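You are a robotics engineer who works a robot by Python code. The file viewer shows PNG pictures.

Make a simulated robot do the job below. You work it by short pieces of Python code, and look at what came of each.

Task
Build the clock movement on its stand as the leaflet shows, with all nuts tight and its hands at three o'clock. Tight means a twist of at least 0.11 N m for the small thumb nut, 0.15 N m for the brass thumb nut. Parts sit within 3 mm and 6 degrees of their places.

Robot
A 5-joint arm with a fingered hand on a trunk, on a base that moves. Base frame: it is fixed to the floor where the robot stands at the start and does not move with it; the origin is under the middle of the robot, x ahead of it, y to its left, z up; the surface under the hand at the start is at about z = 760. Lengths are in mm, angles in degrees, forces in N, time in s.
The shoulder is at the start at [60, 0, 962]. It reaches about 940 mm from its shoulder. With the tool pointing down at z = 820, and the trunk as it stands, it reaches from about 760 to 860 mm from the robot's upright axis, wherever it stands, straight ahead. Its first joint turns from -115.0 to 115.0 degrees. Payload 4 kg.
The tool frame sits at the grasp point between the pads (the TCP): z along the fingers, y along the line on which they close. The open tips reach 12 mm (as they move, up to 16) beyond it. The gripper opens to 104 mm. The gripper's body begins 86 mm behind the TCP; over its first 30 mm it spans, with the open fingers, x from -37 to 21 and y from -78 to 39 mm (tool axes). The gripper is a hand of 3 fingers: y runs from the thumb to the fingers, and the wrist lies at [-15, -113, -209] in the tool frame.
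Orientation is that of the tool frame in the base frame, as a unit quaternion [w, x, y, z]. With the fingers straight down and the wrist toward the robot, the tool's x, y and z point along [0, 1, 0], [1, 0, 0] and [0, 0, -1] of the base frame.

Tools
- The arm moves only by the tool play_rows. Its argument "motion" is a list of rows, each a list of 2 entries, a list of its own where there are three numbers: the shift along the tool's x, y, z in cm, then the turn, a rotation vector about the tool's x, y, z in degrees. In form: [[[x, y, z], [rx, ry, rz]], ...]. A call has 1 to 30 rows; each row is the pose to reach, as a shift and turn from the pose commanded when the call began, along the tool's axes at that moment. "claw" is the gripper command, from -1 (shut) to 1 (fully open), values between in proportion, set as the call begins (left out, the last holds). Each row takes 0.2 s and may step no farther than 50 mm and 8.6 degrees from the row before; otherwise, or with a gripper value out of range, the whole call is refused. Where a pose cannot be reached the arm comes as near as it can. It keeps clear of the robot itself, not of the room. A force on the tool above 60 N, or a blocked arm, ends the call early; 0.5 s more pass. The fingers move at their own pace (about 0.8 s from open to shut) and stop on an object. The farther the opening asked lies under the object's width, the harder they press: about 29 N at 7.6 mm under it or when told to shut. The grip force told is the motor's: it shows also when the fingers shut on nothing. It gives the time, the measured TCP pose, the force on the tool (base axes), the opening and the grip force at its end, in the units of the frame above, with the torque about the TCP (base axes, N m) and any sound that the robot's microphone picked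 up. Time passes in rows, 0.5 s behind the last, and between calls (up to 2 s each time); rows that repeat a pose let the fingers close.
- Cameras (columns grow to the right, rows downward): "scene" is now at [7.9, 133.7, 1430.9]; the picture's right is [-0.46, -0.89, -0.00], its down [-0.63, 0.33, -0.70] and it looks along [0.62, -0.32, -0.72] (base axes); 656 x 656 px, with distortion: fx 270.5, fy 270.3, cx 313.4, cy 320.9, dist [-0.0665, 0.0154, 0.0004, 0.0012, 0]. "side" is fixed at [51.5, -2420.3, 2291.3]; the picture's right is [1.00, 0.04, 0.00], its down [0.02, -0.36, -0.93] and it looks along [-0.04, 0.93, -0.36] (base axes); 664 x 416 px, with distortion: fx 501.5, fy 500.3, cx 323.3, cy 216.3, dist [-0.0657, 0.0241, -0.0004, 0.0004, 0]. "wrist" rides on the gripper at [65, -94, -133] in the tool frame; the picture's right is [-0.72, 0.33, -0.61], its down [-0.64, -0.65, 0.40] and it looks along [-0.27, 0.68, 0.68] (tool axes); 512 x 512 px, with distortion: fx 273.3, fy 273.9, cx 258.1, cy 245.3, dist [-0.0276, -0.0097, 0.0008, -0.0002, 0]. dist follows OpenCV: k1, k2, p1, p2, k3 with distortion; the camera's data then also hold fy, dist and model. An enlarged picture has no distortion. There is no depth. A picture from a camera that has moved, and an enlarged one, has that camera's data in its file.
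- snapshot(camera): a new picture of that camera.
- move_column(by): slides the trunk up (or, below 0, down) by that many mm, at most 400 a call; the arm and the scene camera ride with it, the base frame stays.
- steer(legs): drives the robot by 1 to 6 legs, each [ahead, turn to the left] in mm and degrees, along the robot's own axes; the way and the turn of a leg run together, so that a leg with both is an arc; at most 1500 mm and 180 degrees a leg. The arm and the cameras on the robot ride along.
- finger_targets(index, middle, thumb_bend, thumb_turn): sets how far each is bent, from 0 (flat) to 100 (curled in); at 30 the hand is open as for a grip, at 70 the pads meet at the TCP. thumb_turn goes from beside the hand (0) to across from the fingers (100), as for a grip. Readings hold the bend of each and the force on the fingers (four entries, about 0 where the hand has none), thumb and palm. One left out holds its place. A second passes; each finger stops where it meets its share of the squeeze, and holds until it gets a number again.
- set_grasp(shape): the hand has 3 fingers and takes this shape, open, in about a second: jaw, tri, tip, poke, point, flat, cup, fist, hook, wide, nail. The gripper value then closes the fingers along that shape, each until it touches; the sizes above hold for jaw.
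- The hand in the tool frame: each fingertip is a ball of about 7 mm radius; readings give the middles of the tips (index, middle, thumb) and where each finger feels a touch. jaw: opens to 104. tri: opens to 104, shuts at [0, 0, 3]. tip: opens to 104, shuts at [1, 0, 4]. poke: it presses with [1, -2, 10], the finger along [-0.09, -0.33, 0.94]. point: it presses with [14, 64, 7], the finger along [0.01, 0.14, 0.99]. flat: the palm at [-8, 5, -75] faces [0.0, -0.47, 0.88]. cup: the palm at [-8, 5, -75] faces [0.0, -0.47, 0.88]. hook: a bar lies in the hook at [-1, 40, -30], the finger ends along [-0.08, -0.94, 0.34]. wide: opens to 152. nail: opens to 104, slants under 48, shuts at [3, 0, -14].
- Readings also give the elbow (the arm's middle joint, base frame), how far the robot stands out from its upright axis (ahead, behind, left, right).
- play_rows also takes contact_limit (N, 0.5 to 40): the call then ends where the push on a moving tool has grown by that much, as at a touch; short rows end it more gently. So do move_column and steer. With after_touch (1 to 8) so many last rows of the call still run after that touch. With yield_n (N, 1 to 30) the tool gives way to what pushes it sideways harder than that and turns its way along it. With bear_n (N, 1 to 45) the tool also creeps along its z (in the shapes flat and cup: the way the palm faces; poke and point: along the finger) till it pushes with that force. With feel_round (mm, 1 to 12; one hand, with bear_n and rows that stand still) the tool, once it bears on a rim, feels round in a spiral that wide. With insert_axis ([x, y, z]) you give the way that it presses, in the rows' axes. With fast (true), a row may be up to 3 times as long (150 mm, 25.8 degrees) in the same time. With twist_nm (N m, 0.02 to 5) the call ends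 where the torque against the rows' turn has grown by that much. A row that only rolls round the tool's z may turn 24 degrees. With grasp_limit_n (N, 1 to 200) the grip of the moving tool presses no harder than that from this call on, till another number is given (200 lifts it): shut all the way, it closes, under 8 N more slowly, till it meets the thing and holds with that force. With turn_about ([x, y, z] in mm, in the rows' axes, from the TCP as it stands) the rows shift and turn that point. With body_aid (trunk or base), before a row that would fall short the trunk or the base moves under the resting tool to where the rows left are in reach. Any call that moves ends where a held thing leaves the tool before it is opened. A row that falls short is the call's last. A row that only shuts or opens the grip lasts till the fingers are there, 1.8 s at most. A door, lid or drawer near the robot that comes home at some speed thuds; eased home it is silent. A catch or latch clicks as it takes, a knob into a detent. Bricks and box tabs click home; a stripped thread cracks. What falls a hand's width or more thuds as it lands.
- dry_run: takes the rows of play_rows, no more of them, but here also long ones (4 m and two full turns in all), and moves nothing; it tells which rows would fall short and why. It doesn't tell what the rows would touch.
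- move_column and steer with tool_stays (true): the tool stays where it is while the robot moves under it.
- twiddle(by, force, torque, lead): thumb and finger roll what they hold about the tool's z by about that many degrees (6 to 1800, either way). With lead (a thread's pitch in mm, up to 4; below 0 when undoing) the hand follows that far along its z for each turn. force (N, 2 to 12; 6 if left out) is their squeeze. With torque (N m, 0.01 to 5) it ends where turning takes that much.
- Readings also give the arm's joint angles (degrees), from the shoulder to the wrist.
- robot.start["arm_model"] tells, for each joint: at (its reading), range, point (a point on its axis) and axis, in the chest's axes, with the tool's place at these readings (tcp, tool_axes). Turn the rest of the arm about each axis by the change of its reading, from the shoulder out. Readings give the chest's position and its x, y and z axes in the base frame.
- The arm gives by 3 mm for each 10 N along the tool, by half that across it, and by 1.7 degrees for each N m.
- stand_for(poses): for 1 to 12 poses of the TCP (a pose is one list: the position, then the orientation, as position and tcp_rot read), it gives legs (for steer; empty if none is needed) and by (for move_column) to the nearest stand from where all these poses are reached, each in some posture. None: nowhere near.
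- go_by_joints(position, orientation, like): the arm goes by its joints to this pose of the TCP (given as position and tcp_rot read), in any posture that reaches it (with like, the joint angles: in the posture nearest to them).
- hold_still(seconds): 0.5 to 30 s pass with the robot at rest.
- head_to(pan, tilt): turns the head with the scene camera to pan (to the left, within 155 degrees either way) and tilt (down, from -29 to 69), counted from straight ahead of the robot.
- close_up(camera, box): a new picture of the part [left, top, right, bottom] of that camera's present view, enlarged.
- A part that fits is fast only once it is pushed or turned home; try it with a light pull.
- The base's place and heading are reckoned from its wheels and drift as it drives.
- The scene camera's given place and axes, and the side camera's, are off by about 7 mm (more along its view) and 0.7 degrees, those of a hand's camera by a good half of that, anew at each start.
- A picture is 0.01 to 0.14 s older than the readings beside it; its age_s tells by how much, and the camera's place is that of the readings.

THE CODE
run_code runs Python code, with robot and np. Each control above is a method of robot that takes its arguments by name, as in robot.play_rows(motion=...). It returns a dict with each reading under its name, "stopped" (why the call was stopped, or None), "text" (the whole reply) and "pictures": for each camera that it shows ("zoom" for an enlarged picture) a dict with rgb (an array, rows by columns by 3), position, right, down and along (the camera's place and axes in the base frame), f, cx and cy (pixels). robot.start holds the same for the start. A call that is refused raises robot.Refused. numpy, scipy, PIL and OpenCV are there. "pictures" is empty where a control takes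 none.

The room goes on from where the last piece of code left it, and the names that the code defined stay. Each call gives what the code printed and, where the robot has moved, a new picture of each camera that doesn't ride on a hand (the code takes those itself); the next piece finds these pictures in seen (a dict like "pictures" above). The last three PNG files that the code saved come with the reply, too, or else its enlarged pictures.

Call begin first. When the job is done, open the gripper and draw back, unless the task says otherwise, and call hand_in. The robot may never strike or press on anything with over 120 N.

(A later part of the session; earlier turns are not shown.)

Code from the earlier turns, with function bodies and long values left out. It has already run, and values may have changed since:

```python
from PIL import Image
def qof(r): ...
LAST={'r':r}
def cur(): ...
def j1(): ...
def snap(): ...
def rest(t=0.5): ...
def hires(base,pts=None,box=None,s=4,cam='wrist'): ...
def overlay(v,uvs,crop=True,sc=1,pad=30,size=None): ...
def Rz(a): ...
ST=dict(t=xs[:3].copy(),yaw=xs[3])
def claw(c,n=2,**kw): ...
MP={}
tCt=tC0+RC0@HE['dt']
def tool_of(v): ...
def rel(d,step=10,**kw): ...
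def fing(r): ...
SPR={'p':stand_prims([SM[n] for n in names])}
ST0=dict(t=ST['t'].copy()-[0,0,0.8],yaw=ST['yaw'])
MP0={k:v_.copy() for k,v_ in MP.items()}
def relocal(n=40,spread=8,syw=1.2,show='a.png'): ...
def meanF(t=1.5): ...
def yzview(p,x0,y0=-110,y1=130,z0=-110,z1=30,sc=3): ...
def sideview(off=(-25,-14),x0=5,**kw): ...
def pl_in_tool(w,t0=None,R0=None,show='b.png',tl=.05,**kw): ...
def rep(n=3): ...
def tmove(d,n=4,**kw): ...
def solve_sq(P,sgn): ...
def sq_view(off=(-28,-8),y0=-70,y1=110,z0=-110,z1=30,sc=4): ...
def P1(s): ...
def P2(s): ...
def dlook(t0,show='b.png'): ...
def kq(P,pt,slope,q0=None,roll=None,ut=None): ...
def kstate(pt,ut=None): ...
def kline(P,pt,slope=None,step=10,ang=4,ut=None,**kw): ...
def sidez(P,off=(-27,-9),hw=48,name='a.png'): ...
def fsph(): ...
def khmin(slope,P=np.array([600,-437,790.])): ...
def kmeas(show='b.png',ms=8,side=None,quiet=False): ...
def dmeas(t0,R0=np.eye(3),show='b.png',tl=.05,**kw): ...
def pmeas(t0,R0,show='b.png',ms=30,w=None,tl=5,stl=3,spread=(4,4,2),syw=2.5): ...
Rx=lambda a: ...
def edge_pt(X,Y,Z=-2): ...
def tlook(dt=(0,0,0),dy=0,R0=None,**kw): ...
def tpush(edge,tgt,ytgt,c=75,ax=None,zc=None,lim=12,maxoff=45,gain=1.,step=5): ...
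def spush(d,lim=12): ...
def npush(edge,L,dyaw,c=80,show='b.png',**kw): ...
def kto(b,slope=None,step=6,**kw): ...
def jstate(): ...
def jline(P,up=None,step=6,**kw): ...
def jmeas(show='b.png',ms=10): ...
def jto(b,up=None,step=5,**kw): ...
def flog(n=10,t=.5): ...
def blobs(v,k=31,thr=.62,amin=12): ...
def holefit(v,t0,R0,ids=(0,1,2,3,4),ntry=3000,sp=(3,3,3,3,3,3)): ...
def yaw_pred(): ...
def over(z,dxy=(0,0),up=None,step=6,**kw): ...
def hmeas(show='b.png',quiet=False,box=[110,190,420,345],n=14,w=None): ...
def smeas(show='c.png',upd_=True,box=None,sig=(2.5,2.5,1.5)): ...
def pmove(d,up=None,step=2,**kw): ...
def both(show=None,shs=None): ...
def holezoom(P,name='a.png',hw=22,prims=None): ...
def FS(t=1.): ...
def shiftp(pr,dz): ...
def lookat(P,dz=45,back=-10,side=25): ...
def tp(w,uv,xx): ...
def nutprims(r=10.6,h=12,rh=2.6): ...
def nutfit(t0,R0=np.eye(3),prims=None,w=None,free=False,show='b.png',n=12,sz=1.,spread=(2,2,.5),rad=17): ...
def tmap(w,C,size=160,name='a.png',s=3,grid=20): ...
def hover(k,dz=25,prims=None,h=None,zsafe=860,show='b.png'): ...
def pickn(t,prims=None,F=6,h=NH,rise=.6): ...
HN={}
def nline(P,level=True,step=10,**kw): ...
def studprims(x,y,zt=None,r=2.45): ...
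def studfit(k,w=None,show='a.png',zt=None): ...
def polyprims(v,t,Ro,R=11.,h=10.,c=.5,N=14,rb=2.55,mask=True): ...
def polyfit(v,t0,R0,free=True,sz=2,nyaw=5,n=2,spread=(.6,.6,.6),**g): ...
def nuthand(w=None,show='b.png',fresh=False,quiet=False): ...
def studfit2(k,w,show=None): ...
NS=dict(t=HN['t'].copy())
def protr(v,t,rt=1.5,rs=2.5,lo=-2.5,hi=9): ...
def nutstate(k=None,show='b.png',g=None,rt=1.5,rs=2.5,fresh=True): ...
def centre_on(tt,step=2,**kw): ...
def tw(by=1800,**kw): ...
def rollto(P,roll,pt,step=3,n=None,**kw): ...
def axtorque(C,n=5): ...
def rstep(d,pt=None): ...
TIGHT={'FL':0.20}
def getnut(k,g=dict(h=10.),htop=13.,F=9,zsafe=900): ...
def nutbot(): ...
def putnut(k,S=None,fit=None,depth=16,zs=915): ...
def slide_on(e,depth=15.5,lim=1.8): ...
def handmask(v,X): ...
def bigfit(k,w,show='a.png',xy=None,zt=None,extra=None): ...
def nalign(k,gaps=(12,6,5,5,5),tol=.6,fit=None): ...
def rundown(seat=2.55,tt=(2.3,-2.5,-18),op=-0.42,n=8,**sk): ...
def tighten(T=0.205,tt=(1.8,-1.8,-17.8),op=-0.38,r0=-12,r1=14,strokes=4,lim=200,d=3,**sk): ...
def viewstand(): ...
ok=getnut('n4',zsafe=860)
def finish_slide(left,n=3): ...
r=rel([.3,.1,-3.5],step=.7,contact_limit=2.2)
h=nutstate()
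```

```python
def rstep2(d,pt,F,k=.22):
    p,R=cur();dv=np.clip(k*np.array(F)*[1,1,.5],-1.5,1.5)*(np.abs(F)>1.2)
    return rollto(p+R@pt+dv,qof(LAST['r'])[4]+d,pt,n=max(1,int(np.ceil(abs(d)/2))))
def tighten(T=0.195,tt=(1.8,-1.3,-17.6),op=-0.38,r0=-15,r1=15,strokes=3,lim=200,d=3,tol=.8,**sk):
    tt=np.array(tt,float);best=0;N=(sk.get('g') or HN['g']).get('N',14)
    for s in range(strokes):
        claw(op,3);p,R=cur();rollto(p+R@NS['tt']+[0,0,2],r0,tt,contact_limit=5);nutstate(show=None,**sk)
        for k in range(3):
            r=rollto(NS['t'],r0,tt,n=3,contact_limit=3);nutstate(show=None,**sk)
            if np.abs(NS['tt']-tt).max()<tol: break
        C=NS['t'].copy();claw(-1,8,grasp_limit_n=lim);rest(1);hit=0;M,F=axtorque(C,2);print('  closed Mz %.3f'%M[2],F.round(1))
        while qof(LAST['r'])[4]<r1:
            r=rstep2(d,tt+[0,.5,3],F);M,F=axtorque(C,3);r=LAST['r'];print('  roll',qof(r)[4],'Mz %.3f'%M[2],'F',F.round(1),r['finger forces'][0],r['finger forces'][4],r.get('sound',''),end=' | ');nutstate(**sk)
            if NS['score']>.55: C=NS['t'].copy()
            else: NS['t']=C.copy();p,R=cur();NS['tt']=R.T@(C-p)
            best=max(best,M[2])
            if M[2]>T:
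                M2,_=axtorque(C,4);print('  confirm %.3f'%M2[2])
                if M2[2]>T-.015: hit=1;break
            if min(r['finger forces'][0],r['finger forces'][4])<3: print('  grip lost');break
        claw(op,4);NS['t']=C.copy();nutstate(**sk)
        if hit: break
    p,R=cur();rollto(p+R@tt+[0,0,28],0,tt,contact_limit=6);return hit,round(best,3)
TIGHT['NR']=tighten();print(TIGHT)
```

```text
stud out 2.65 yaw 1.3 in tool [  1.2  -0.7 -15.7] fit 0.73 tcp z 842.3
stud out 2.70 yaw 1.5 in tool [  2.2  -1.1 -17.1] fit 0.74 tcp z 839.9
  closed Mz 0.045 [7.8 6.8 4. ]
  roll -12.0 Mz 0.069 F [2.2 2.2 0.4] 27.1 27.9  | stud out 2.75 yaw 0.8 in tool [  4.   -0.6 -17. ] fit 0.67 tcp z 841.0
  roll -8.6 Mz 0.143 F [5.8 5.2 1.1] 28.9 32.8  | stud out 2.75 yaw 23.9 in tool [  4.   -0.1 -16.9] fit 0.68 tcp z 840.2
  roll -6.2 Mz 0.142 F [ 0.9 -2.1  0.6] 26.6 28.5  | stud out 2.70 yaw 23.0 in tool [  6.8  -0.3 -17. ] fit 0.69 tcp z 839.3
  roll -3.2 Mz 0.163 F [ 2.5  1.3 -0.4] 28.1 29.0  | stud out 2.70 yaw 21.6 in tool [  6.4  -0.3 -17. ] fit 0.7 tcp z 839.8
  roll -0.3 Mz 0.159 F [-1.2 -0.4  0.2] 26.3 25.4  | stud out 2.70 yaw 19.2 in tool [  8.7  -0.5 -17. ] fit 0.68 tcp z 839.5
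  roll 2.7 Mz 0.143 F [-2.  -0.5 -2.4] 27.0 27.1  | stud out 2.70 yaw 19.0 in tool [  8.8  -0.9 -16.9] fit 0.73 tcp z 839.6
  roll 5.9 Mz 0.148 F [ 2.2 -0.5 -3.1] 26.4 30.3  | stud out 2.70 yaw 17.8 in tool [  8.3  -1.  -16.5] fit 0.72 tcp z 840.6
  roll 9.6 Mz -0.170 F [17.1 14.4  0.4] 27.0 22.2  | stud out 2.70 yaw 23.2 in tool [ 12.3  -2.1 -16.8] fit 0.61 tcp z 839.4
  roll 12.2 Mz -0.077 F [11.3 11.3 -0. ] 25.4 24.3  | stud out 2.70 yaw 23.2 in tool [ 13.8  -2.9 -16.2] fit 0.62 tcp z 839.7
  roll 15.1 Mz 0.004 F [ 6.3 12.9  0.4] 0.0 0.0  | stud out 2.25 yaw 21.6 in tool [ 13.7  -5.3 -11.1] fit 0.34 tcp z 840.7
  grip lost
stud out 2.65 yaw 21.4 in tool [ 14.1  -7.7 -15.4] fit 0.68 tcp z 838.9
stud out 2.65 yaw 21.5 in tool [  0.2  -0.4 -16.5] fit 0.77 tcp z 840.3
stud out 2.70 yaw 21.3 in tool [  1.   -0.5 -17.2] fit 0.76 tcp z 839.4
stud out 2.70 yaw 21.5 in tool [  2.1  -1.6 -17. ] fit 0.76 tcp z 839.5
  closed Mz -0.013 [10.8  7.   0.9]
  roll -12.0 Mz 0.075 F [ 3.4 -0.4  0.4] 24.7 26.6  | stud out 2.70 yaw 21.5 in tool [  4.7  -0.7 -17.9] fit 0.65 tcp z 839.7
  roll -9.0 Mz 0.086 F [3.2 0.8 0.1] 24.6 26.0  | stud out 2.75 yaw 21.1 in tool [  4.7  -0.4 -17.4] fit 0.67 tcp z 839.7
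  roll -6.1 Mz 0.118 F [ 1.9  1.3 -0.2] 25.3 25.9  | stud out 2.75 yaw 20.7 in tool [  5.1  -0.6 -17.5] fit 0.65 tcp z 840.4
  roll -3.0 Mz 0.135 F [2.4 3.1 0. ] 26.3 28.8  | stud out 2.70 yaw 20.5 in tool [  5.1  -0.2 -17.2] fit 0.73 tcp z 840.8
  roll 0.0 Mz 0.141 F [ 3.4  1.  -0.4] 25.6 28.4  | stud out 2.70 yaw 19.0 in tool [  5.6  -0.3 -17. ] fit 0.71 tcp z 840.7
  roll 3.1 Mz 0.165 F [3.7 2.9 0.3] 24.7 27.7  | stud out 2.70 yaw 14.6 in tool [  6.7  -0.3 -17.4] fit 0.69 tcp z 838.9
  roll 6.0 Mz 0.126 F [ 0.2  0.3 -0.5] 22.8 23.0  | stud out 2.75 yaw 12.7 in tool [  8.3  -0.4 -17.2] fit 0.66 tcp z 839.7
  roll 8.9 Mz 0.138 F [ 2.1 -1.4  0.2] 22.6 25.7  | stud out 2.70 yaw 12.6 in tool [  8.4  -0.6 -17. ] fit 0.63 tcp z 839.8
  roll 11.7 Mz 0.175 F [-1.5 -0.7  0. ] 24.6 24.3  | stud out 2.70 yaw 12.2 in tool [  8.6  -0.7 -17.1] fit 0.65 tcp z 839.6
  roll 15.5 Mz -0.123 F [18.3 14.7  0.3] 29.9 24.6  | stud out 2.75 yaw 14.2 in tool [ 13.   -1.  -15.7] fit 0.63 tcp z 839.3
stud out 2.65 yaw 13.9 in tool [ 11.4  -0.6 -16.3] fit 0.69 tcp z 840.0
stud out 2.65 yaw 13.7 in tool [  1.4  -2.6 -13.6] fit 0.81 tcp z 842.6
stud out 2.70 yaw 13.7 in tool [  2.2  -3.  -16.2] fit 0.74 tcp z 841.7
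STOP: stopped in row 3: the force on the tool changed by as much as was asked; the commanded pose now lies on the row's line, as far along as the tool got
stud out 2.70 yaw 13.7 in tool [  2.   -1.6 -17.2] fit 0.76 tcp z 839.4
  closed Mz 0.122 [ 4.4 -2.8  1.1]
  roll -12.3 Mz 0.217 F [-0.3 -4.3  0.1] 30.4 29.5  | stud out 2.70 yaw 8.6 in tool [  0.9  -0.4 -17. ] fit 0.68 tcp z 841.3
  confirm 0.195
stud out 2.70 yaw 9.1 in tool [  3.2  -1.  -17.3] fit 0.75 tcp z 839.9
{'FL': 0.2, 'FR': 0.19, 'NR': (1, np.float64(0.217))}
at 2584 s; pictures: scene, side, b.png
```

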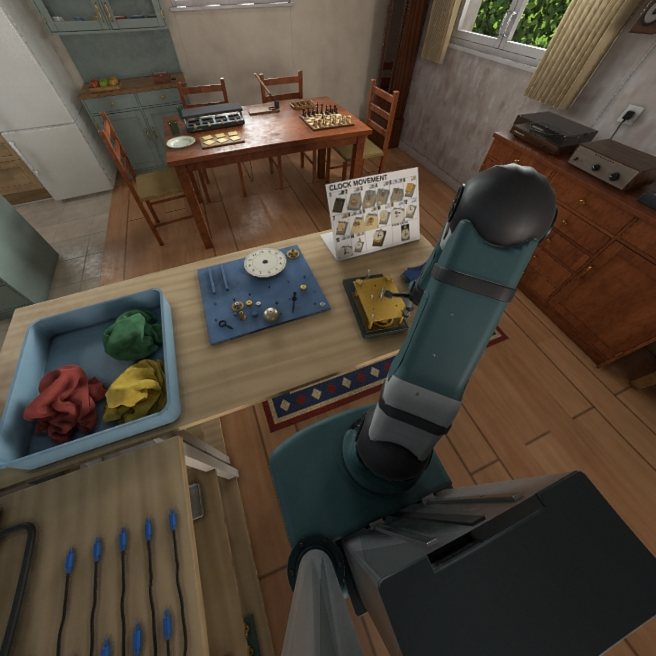

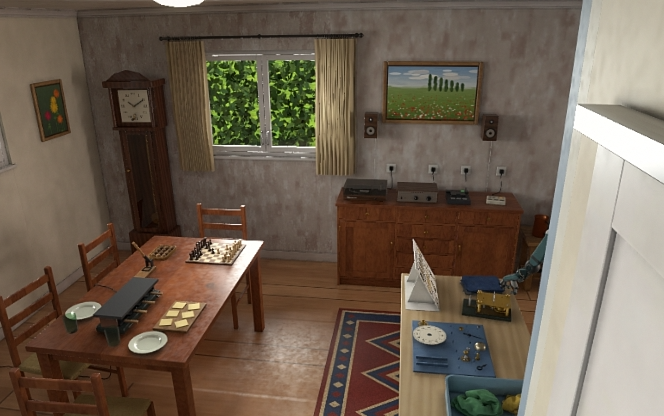

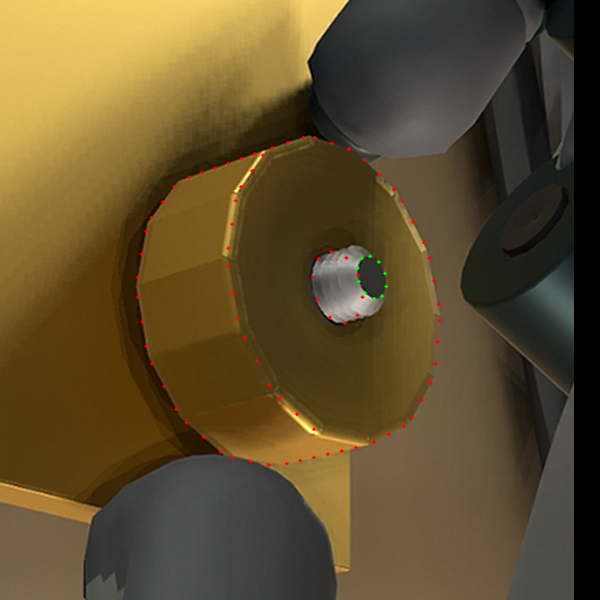

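```python
TIGHT['NR']=0.2
SPR['p']=[p for p in SPR['p'] if not(p[0]=='cyl' and p[1]==55 and p[2]==-75)]
def restand():
    viewstand();t0,y0=ST['t'].copy(),ST['yaw'];MPs={k:v.copy() for k,v in MP.items()}
    relocal(n=40,spread=5,syw=2,show='c.png');print('stand moved',(ST['t']-t0).round(1),round(ST['yaw']-y0,2))
    for k in MPs: MP[k]=MPs[k];MP0[k]=ST0['t']+Rz(ST0['yaw']-ST['yaw'])@(MPs[k]-ST['t'])
restand()
ok=getnut('n3',zsafe=900)
```

```text
coarse [-2.64 -1.52 -2.59] -0.33282886566854586 0.74
stand [949.92  18.31 785.05] 82.65431417187581 0.89 0.22
stand moved [-1.5 -3.  -0.9] -0.76
n3 [ 763.2 -198.7  780.1] [-0.9 -3.4 -0.9] 0.77
  offset [ 1.8 -1.4 -6.4] 0.77
STOP: stopped in row 8: the force on the tool changed by as much as was asked; the commanded pose now lies on the row's line, as far along as the tool got
  touch at NP z 777.8 [[7.0, 19.8, -5.1], None, None]
  w 11.9 gf 9.2 ff [12.1, 0.0, 0.0, 0.0, 11.1, 0.0] tips [[4.0, 11.3, -12.5], [-8.6, -1.7, -59.6], [1.7, -16.7, -15.0]] F [0.5, -0.5, 0.8] M [0.0, 0.05, 0.03] [('touch', [[2.1, 6.5, -13.4], None, [1.0, -12.1, -14.9]])]
  w 11.3 gf 8.7 ff [11.0, 0.0, 0.0, 0.0, 10.6, 0.0] tips [[4.0, 11.3, -12.5], [-8.6, -1.7, -59.6], [3.5, -16.4, -15.0]] F [-0.4, 0.5, 0.4] M [0.02, 0.0, 0.0] [('touch', [[2.6, 7.1, -13.1], None, [1.2, -12.5, -16.2]])]
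nut in tool [  5.6  -8.9 -25.3] tilt [1.2 5.5] world tilt [-5.6 -0.5] 0.26 0.3 tips [  4.   11.3 -12.5] [  3.5 -16.4 -15. ]
at 2601 s; pictures: scene, side, c.png, a.png, b.png
```

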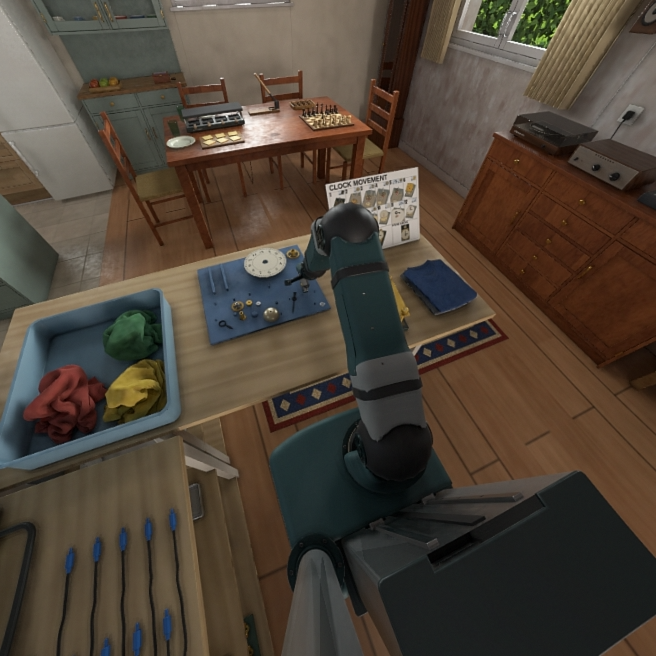

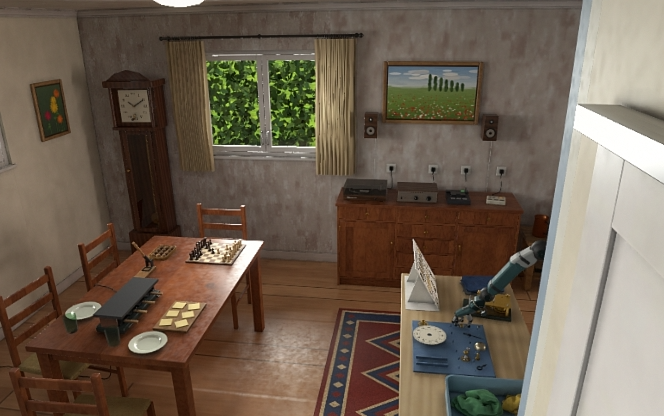

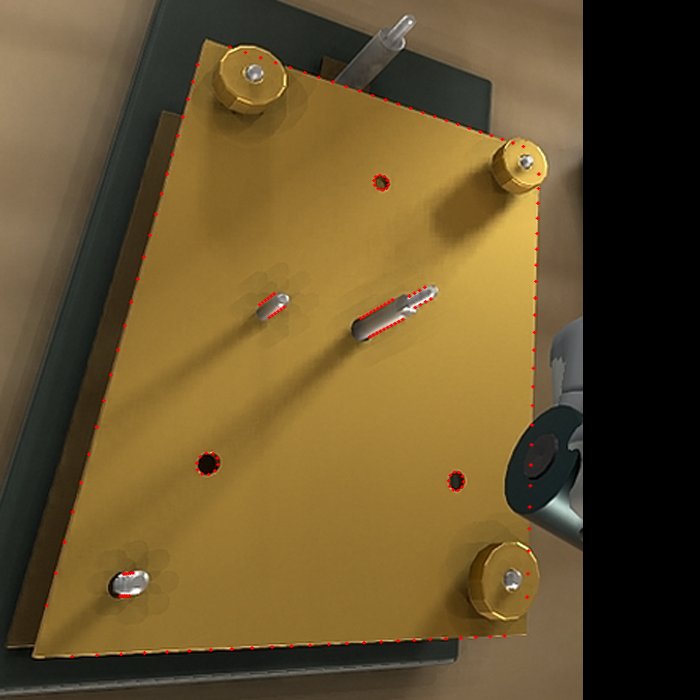

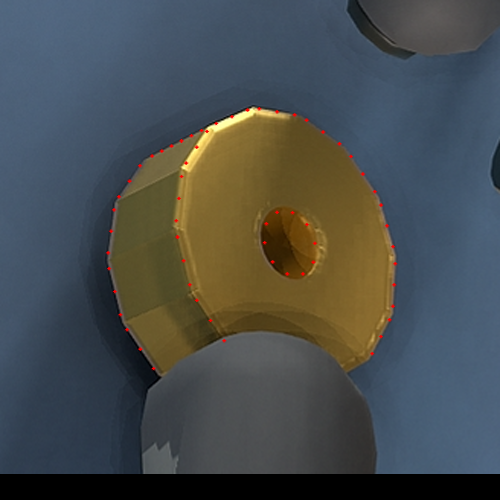

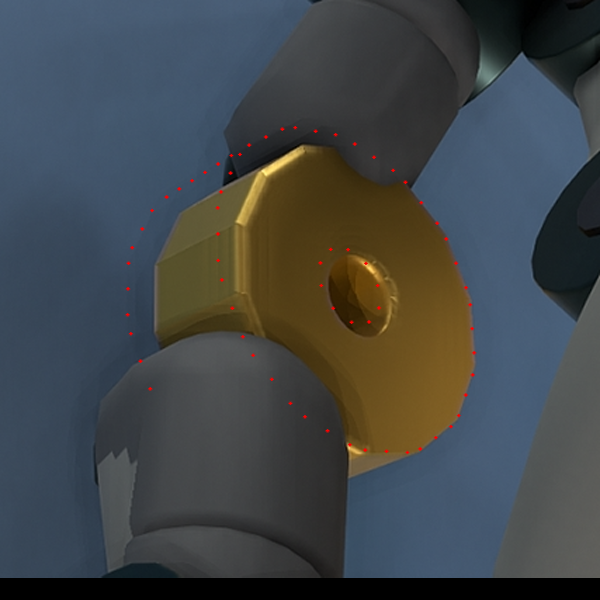

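```python
def nutfresh(show='b.png',dz=-2.5):
    w=snap();p,R=tool_of(w);T=np.array(LAST['r']['fingertips']);g=HN['g'];rr=g.get('R',11)+8;c=(T[0]+T[2])/2+[0,.5,dz]
    v=hires(w,[p+R@c+[a,b,c_] for a in(-rr,rr) for b in(-rr,rr) for c_ in(-12,3)],s=6);best=None
    for dx in (-1.5,-4,1,-6.5):
        t,Ro,info=polyfit(v,p+R@(c+[dx,0,0]),np.eye(3),sz=2,nyaw=5,n=3,spread=(.8,.8,.8),**g)
        if best is None or info['score']>best[2]['score']: best=(t,Ro,info)
        if best[2]['score']>.68: break
    t,Ro,info=best;HN.update(tt=R.T@(t-p),Rt=R.T@Ro,ax=R.T@Ro[:,2],t=t,R=Ro,score=info['score'])
    if show: Image.fromarray(overlay(v,info['uv'],size=600,pad=90)).save(show)
    print('nut in tool',HN['tt'].round(1),'tilt',np.degrees(np.arcsin(HN['ax'][:2])).round(1),info['score'],info['med'])
nutfresh()
if HN['score']>.6 and abs(HN['tt'][0]-2.5)<5.5 and np.hypot(*HN['ax'][:2])<.1:
    e=putnut('NL')
    if np.hypot(*e[:2])<.8: slide_on(e)
```

```text
nut in tool [  0.   -2.8 -17.5] tilt [0.2 1.3] 0.66 0.27
  w 11.4 gf 8.6 ff [10.4, 0.0, 0.0, 0.1, 10.0, 0.0] tips [[4.0, 11.3, -12.5], [-8.6, -1.7, -59.6], [2.0, -17.1, -14.9]] F [0.4, -0.1, -0.3] M [0.01, 0.0, -0.02] [('touch', [[1.8, 7.3, -12.6], None, [0.7, -11.4, -14.2]])]
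stud shift [ 0.7  0.6 -1.3] 0.72
nut in tool [ -0.6  -2.8 -17.4] tilt [0.3 0.9] world tilt [-1.1  0.4] 0.63 0.18 tips [  4.   11.3 -12.5] [  2.  -17.1 -14.9]
  err [  0.69   0.12 -21.57] 0.2 0.63 [ -0.6  -2.8 -17.4]
  err [ 2.01 -3.46 -9.28] 0.18 0.73 [ -2.6   0.4 -14.6]
  err [-0.3  -1.1  -7.37] 0.18 0.72 [ -2.6   0.4 -14.5]
  err [-0.35  0.12 -6.47] 0.16 0.66 [ -2.7   0.8 -14.5]
STOP: stopped in row 14: the force on the tool changed by as much as was asked; the commanded pose now lies on the row's line, as far along as the tool got
  w 12.1 gf 9.2 ff [10.9, 0.0, 0.1, 0.1, 10.6, 0.0] tips [[4.3, 11.0, -14.0], [-8.6, -1.7, -59.6], [1.3, -16.8, -15.2]] F [0.1, 0.0, 1.1] M [0.0, 0.0, 0.0] [('touch', [[3.3, 7.0, -13.8], None, [0.2, -12.0, -14.5]])]
nut in tool [ -2.3   0.2 -14.9] tilt [1.3 3.2] world tilt [-3.3  0.3] 0.66 0.35 tips [  4.3  11.  -14. ] [  1.3 -16.8 -15.2]
bottom below stud top 4.1
at 2614 s; pictures: scene, side, a.png, b.png
```

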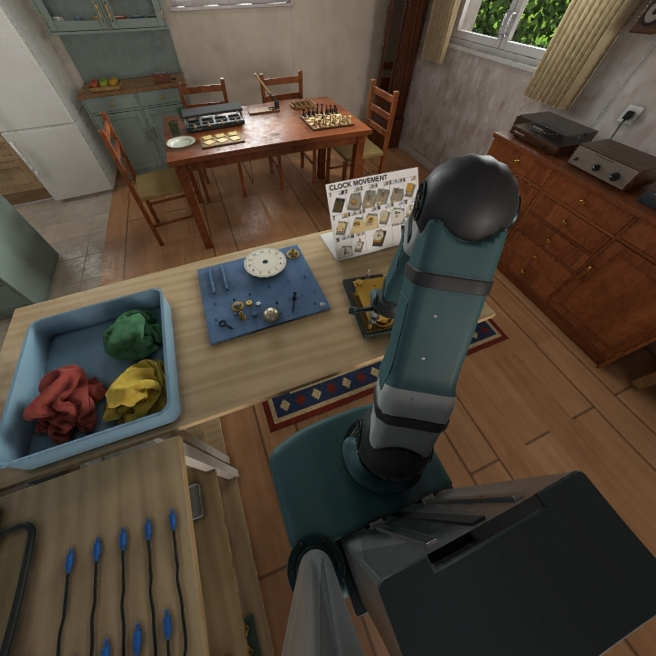

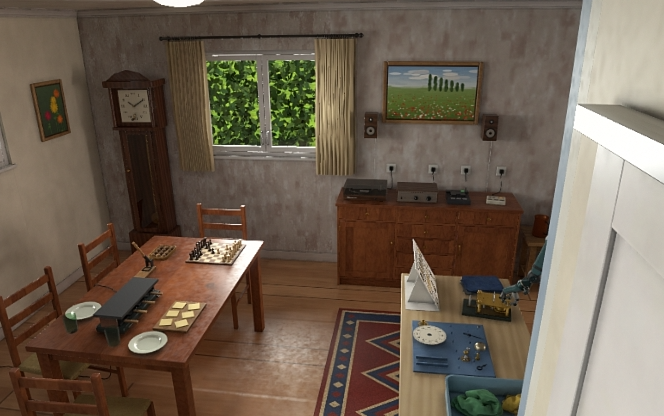

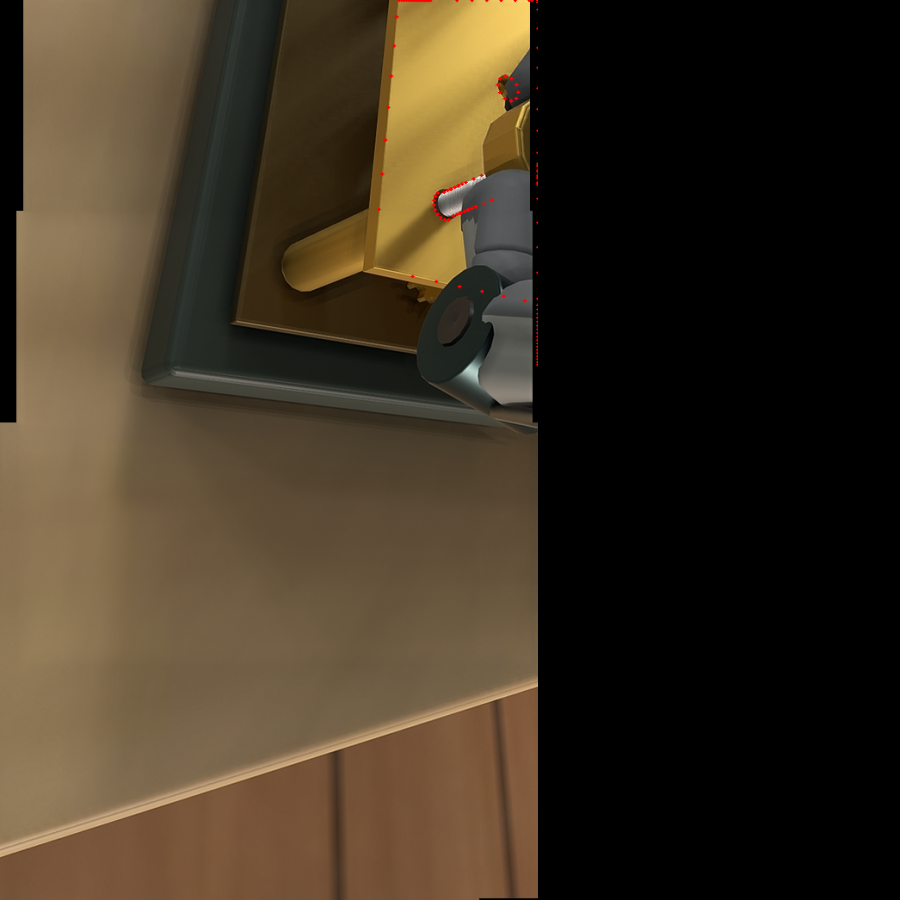

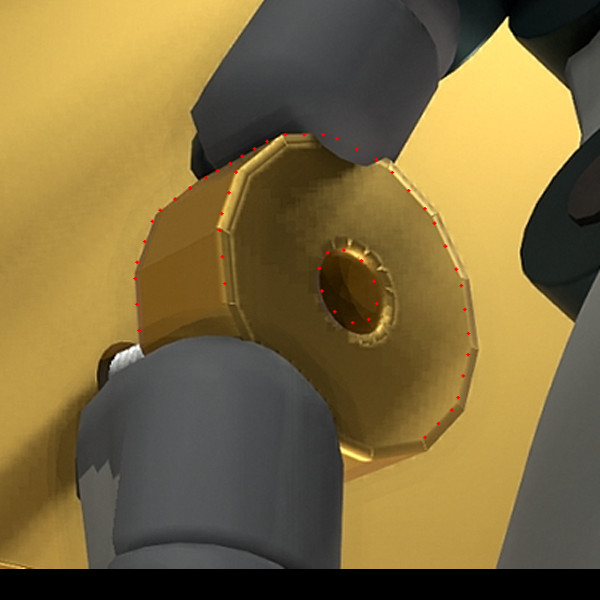

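```python
rel([0,0,7],step=3)
def nuthand(w=None,show='b.png',fresh=False,quiet=False):
    if fresh: nutfresh(None)
    w=snap() if w is None else w;p,R=tool_of(w);T=np.array(LAST['r']['fingertips']);g=HN['g'];rr=g.get('R',11)+6
    ym=(T[0,1]+T[2,1])/2+.4;d=HN['tt']-tCt;tt0=tCt+d*(ym-tCt[1])/d[1];t0=p+R@tt0;R0=R@HN['Rt']
    v=hires(w,[t0+[a,b,c] for a in(-rr,rr) for b in(-rr,rr) for c in(-12,3)],s=6);C=[]
    for ny in (1,5):
        t,Ro,info=polyfit(v,t0,R0 if ny==1 else np.eye(3),sz=1.,nyaw=ny,n=4,spread=(.5,.5,.4),**g);dy=(R.T@(t-p))[1]-ym
        C.append((info['score']-.08*max(0,abs(dy)-.9),t,Ro,info))
        if C[-1][0]>.66: break
    s,t,Ro,info=max(C,key=lambda c:c[0])
    if show: Image.fromarray(overlay(v,info['uv'],size=600,pad=90)).save(show)
    HN.update(tt=R.T@(t-p),Rt=R.T@Ro,ax=R.T@Ro[:,2],t=t,R=Ro,score=round(s,2))
    if not quiet: print('nut in tool',HN['tt'].round(1),'tilt',np.degrees(np.arcsin(HN['ax'][:2])).round(1),'world tilt',np.degrees(np.arcsin(Ro[:2,2])).round(1),HN['score'],info['med'],'tips',T[0],T[2])
nuthand()
e=nalign('NL',gaps=(6,5,5,5))
```

```text
nut in tool [ -1.1  -2.4 -17.6] tilt [-1.4 -0. ] world tilt [1.  1.1] 0.73 0.14 tips [  4.3  11.  -14. ] [  1.3 -16.8 -15.2]
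nut in tool [ -1.1  -2.4 -17.6] tilt [-1.4  0.1] world tilt [0.9 1.1] 0.73 0.15 tips [  4.3  11.  -14. ] [  1.3 -16.8 -15.2]
  err [-1.98  4.69 -5.19] 0.12 0.73 [ -1.1  -2.4 -17.6]
  err [-0.1   0.34 -6.31] 0.15 0.71 [ -1.1  -2.4 -17.6]
at 2616 s; pictures: scene, side, a.png, b.png
```

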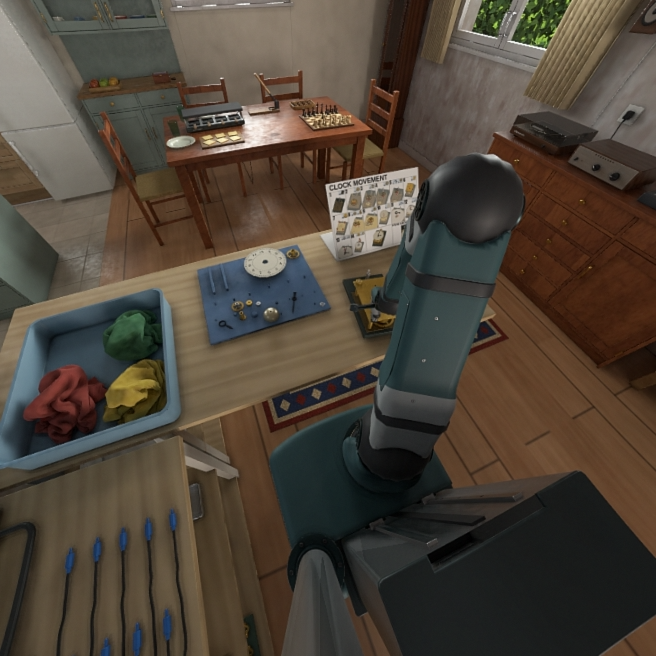

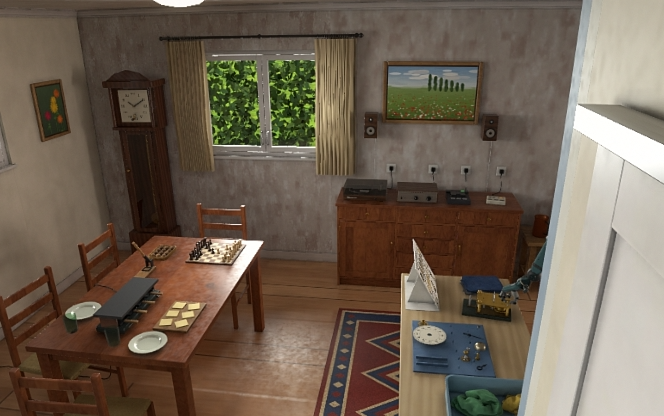

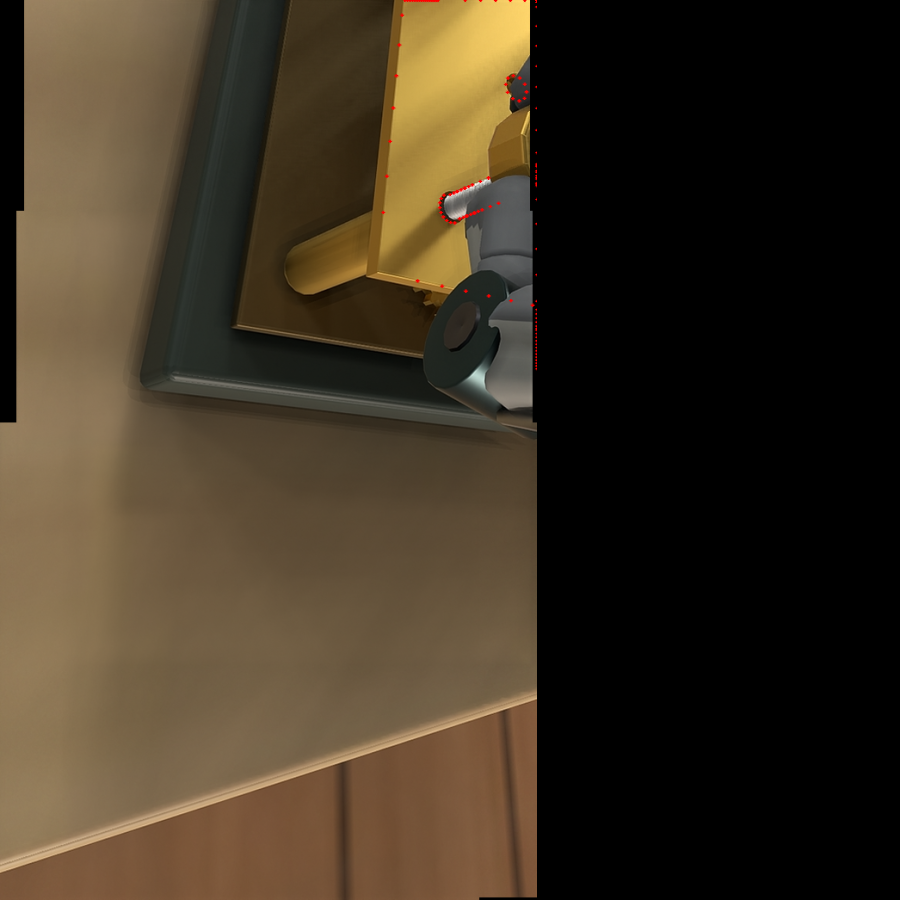

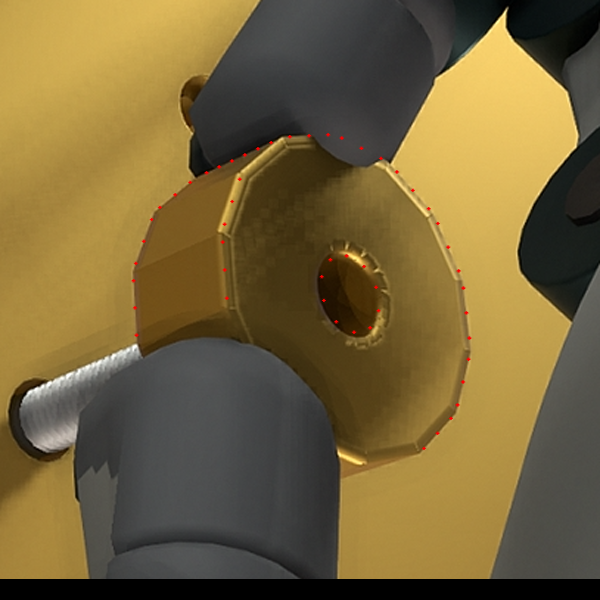

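```python
d=slide_on(e,depth=15.5)
h=nutstate(show='a.png')
if d>9 and h>-.6 and np.hypot(*HN['R'][:2,2])<.03: rundown()
```

```text
STOP: stopped in row 20: the force on the tool changed by as much as was asked; the commanded pose now lies on the row's line, as far along as the tool got
  w 11.2 gf 9.2 ff [8.6, 0.0, 0.0, 0.0, 10.1, 0.0] tips [[4.1, 10.6, -12.6], [-8.6, -1.7, -59.6], [2.5, -17.2, -14.5]] F [2.7, -0.7, -2.2] M [0.01, 0.03, 0.01] [('touch', [[2.8, 6.4, -13.4], None, [1.0, -11.7, -14.6]])]
nut in tool [ -0.9  -2.5 -16.8] tilt [-0.4 -0.2] world tilt [0.4 0.1] 0.71 0.15 tips [  4.1  10.6 -12.6] [  2.5 -17.2 -14.5]
bottom below stud top 14.2
stud out 0.15 yaw 23.0 in tool [ -0.9  -2.4 -16.7] fit 0.69 tcp z 842.5
stud out 0.20 yaw 23.0 in tool [ -1.   -2.9 -16. ] fit 0.83 tcp z 841.6
stud out 0.20 yaw 22.9 in tool [  2.5  -2.5 -17.2] fit 0.77 tcp z 842.5
  tw 2650.0 rolled 386.0 strokes 12 | None | [] [1.9, 17.1, -12.8] [3.1, -20.5, -16.3] 38s
stud out 1.25 yaw 16.9 in tool [  2.7  -2.9 -16.2] fit 0.81 tcp z 842.4
stud out 1.30 yaw 17.0 in tool [  3.2  -2.7 -16.6] fit 0.79 tcp z 841.7
  tw 2678.8 rolled 385.0 strokes 12 | None | [] [2.7, 17.9, -12.7] [2.9, -21.0, -15.0] 55s
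stud out 2.35 yaw 0.0 in tool [  2.7  -3.4 -16.1] fit 0.85 tcp z 841.1
stud out 2.35 yaw 0.2 in tool [  2.3  -1.8 -17.9] fit 0.82 tcp z 839.5
  tw 2693.3 rolled 153.0 strokes 5 | it turns too hard, or the strokes slip, at about 0.11 N m | ['stopped: it turns too hard, or the strokes slip, at about 0.11 N m'] [2.5, 18.6, -13.8] [4.1, -19.2, -15.1] 47s
stud out 2.65 yaw 7.6 in tool [  1.4  -1.6 -18.1] fit 0.85 tcp z 839.1
at 2693 s; pictures: scene, side, a.png, b.png
```

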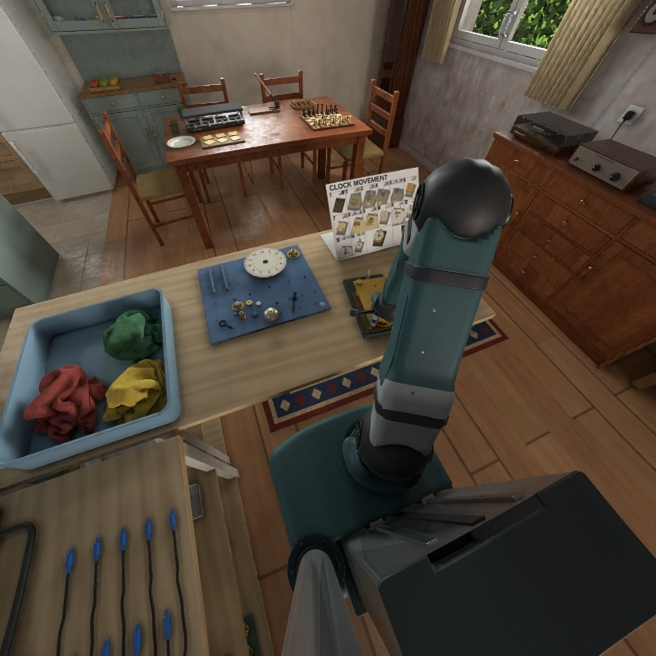

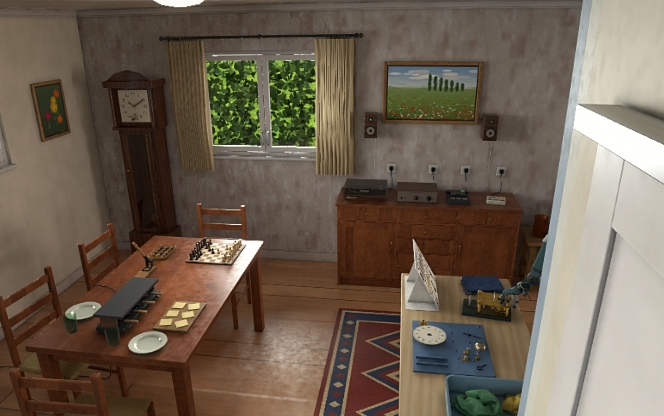

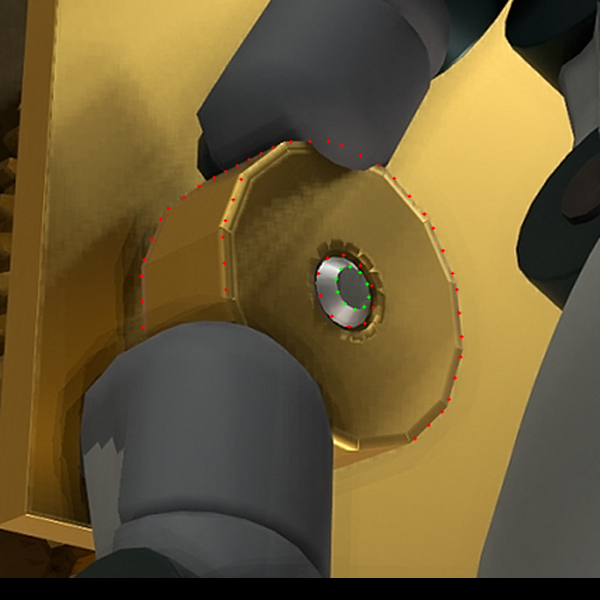

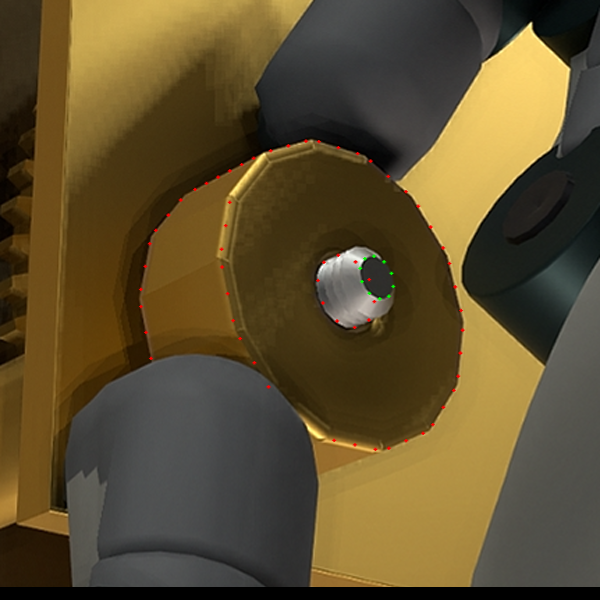

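```python
def tighten(T=0.195,tt=(1.2,-2.2,-17.6),op=-0.38,r0=-12,r1=10,strokes=5,lim=200,d=3,tol=.7,Fmax=10.5,**sk):
    tt=np.array(tt,float);best=0
    for s in range(strokes):
        claw(op,3);p,R=cur();rollto(p+R@NS['tt']+[0,0,2],r0,tt,contact_limit=5);nutstate(show=None,**sk)
        for k in range(3):
            r=rollto(NS['t'],r0,tt,n=3,contact_limit=3);nutstate(show=None,**sk)
            if np.abs(NS['tt']-tt).max()<tol: break
        C=NS['t'].copy();claw(-1,8,grasp_limit_n=lim);rest(1);hit=0;M,F=axtorque(C,2);print('  closed Mz %.3f'%M[2],F.round(1),end=' | ');nutstate(show=None,**sk);t1=NS['tt'].copy()
        while qof(LAST['r'])[4]<r1 and np.hypot(*F[:2])<Fmax+2:
            r=rstep(d,t1*[1,1,0]+[0,0,-14.5]);M,F=axtorque(C,3);r=LAST['r'];print('  roll',qof(r)[4],'Mz %.3f'%M[2],'F',F.round(1),r['finger forces'][0],r['finger forces'][4],r.get('sound',''),end=' | ');nutstate(**sk)
            if NS['score']>.55: C=NS['t'].copy()
            else: NS['t']=C.copy();p,R=cur();NS['tt']=R.T@(C-p)
            best=max(best,M[2])
            if M[2]>T:
                M2,_=axtorque(C,4);print('  confirm %.3f'%M2[2])
                if M2[2]>T-.015: hit=1;break
            if min(r['finger forces'][0],r['finger forces'][4])<3 or np.hypot(*F[:2])>Fmax or abs(NS['tt'][0]-t1[0])>2.5: break
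        claw(op,4);NS['t']=C.copy();nutstate(**sk)
        if hit: break
    p,R=cur();rollto(p+R@tt+[0,0,28],0,tt,contact_limit=6);return hit,round(best,3)
TIGHT['NL']=tighten();print(TIGHT)
```

```text
stud out 2.65 yaw 7.7 in tool [  1.7  -1.6 -16.3] fit 0.82 tcp z 839.6
stud out 2.65 yaw 7.7 in tool [  0.9  -3.3 -15.9] fit 0.82 tcp z 842.1
stud out 0.40 yaw 7.9 in tool [ -0.8   0.1 -13.9] fit 0.55 tcp z 838.8
STOP: stopped in row 3: the force on the tool changed by as much as was asked; the commanded pose now lies on the row's line, as far along as the tool got
stud out 2.70 yaw 7.6 in tool [  1.3  -4.  -17.5] fit 0.87 tcp z 839.6
  closed Mz -0.040 [8.8 8.6 4.8] | stud out 2.65 yaw 7.7 in tool [  1.9  -1.9 -17.6] fit 0.76 tcp z 839.9
  roll -8.4 Mz -0.046 F [12.3 10.5  4.9] 29.2 35.1  | stud out 2.65 yaw 7.9 in tool [  1.2  -1.8 -17.3] fit 0.79 tcp z 839.6
stud out 2.70 yaw 8.0 in tool [  0.8  -2.9 -17.2] fit 0.88 tcp z 839.7
stud out 2.65 yaw 7.7 in tool [  1.8  -1.4 -17.1] fit 0.84 tcp z 840.6
stud out 2.70 yaw 7.8 in tool [  1.7  -2.9 -17.9] fit 0.81 tcp z 838.6
stud out 2.65 yaw 7.8 in tool [  2.5  -1.4 -16.9] fit 0.82 tcp z 840.3
STOP: stopped in row 3: the force on the tool changed by as much as was asked; the commanded pose now lies on the row's line, as far along as the tool got
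stud out 2.65 yaw 7.9 in tool [  0.4  -2.8 -16.3] fit 0.83 tcp z 840.8
  closed Mz 0.021 [ -6.2 -11.3   1. ] | stud out 2.70 yaw 15.6 in tool [  0.7  -2.3 -17.1] fit 0.69 tcp z 839.9
stud out 2.75 yaw 1.4 in tool [  0.7  -1.5 -16.1] fit 0.59 tcp z 840.2
stud out 2.65 yaw 15.7 in tool [  0.9  -2.7 -17.3] fit 0.79 tcp z 838.7
stud out 2.95 yaw 17.7 in tool [ -1.2  -1.2 -14.1] fit 0.53 tcp z 840.8
STOP: stopped in row 3: the force on the tool changed by as much as was asked; the commanded pose now lies on the row's line, as far along as the tool got
stud out 2.65 yaw 15.7 in tool [  0.5  -3.5 -16.9] fit 0.72 tcp z 840.9
STOP: stopped in row 3: the force on the tool changed by as much as was asked; the commanded pose now lies on the row's line, as far along as the tool got
stud out 2.70 yaw 15.8 in tool [  0.6  -3.8 -16.7] fit 0.76 tcp z 840.0
  closed Mz -0.070 [ -2.  -11.2   2.5] | stud out 2.70 yaw 17.7 in tool [  0.9  -2.2 -16.6] fit 0.66 tcp z 840.9
  roll -9.0 Mz -0.052 F [ -2.  -14.4   3.2] 32.7 36.0  | stud out 2.70 yaw 20.2 in tool [  0.4  -1.9 -16.9] fit 0.65 tcp z 840.3
stud out 2.65 yaw 21.4 in tool [  1.   -2.7 -17. ] fit 0.74 tcp z 840.3
stud out 2.65 yaw 21.5 in tool [  1.5  -3.8 -15.7] fit 0.78 tcp z 841.2
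stud out 2.60 yaw 21.4 in tool [  0.5  -1.6 -17.2] fit 0.77 tcp z 839.6
stud out 2.65 yaw 21.3 in tool [  1.9  -1.5 -17.4] fit 0.8 tcp z 839.2
stud out 2.65 yaw 21.5 in tool [  0.8  -2.8 -17.2] fit 0.75 tcp z 839.5
  closed Mz -0.081 [-1.7 -9.4  0.6] | stud out 2.70 yaw 22.1 in tool [  0.3  -2.5 -16. ] fit 0.64 tcp z 841.1
  roll -8.9 Mz -0.047 F [ -4.2 -13.7   0.1] 35.7 36.1  | stud out 2.70 yaw 22.1 in tool [  0.3  -2.3 -16.1] fit 0.65 tcp z 839.7
stud out 2.95 yaw 19.7 in tool [  0.2  -0.7 -14.6] fit 0.62 tcp z 840.5
stud out 2.70 yaw 20.6 in tool [  3.   -5.8 -18. ] fit 0.81 tcp z 839.4
STOP: stopped in row 3: the force on the tool changed by as much as was asked; the commanded pose now lies on the row's line, as far along as the tool got
stud out 2.65 yaw 20.5 in tool [  1.5  -3.  -17. ] fit 0.77 tcp z 840.5
stud out 2.65 yaw 20.5 in tool [  1.4  -2.5 -17. ] fit 0.77 tcp z 839.5
  closed Mz -0.035 [-4.1 -6.7  2.7] | stud out 2.70 yaw 22.3 in tool [  0.5  -1.1 -17.4] fit 0.65 tcp z 840.1
  roll -9.3 Mz -0.033 F [-4.8 -9.8  3.3] 31.8 30.2  | stud out 2.65 yaw 22.3 in tool [  0.6  -1.  -17.6] fit 0.67 tcp z 840.0
stud out 2.70 yaw 21.6 in tool [  1.   -1.6 -17.3] fit 0.8 tcp z 840.2
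{'FL': 0.2, 'FR': 0.19, 'NR': 0.2, 'NL': (0, 0)}
at 2764 s; pictures: scene, side, b.png
```

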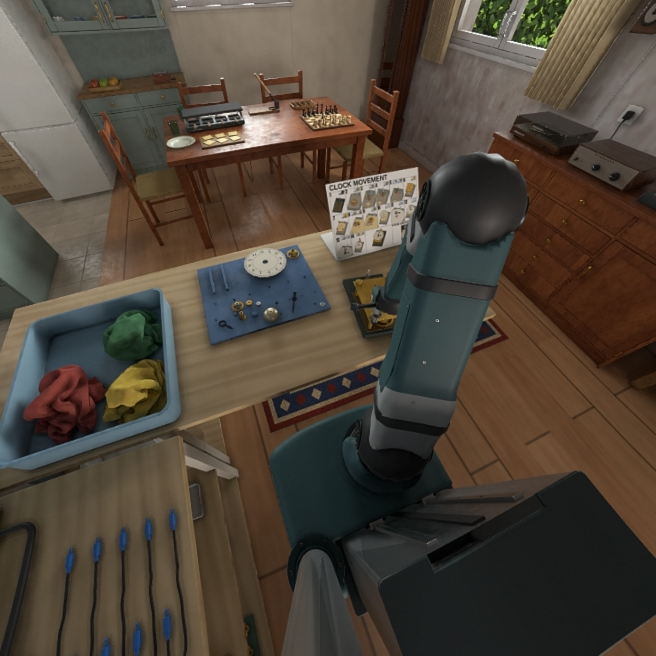

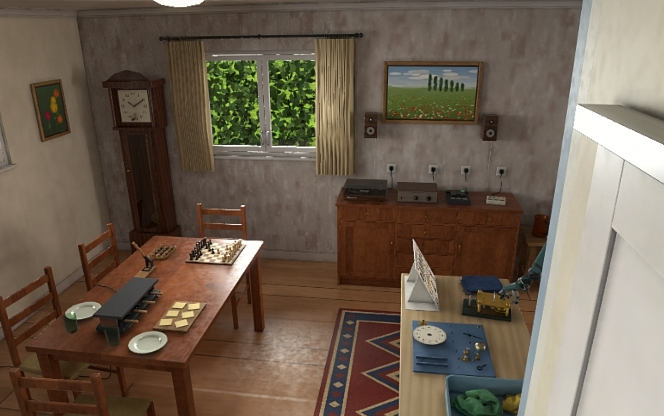

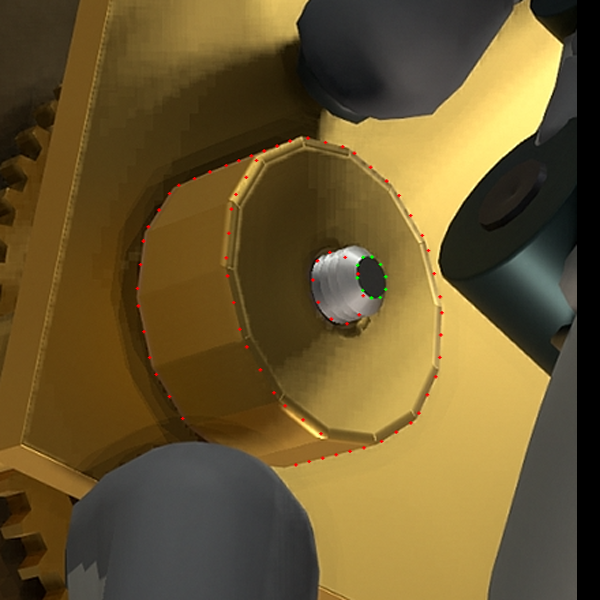

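```python
def seat_on(tt,roll=0,tol=.7,n=3,**sk):
    tt=np.array(tt,float);p,R=cur();rollto(NS['t']+[0,0,5],roll,tt,contact_limit=5);nutstate(show=None,**sk)
    for k in range(n):
        p,R=cur();r=rollto(p+R@tt+.85*(NS['t']-p-R@tt),roll,tt,n=3,contact_limit=3);nutstate(show=None,**sk)
        if np.abs(NS['tt']-tt).max()<tol: break
seat_on((2.5,-2.3,-17))
for i in range(2):
    r=tw(by=200,force=12);nutstate()
```

```text
stud out 2.60 yaw 21.9 in tool [  3.4  -4.1 -12.7] fit 0.66 tcp z 843.7
stud out 2.60 yaw 21.9 in tool [  2.5  -3.1 -16.7] fit 0.8 tcp z 839.7
stud out 2.60 yaw 21.9 in tool [  2.3  -1.7 -16. ] fit 0.81 tcp z 841.4
stud out 2.60 yaw 21.8 in tool [  2.7  -1.8 -16.6] fit 0.84 tcp z 840.5
  tw 2779.5 rolled 117.0 strokes 4 | it turns too hard, or the strokes slip, at about 0.19 N m | ['stopped: it turns too hard, or the strokes slip, at about 0.19 N m'] [2.9, 17.9, -13.6] [5.3, -19.0, -15.5] 17s
stud out 2.75 yaw 14.6 in tool [  1.6  -1.9 -16.6] fit 0.88 tcp z 840.5
  tw 2786.4 rolled 52.0 strokes 2 | it turns too hard, or the strokes slip, at about 0.20 N m | ['stopped: it turns too hard, or the strokes slip, at about 0.20 N m'] [2.6, 17.9, -14.1] [5.3, -19.0, -15.5] 13s
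stud out 2.75 yaw 14.0 in tool [  1.6  -2.2 -16.6] fit 0.88 tcp z 840.2
at 2786 s; pictures: scene, side, b.png
```

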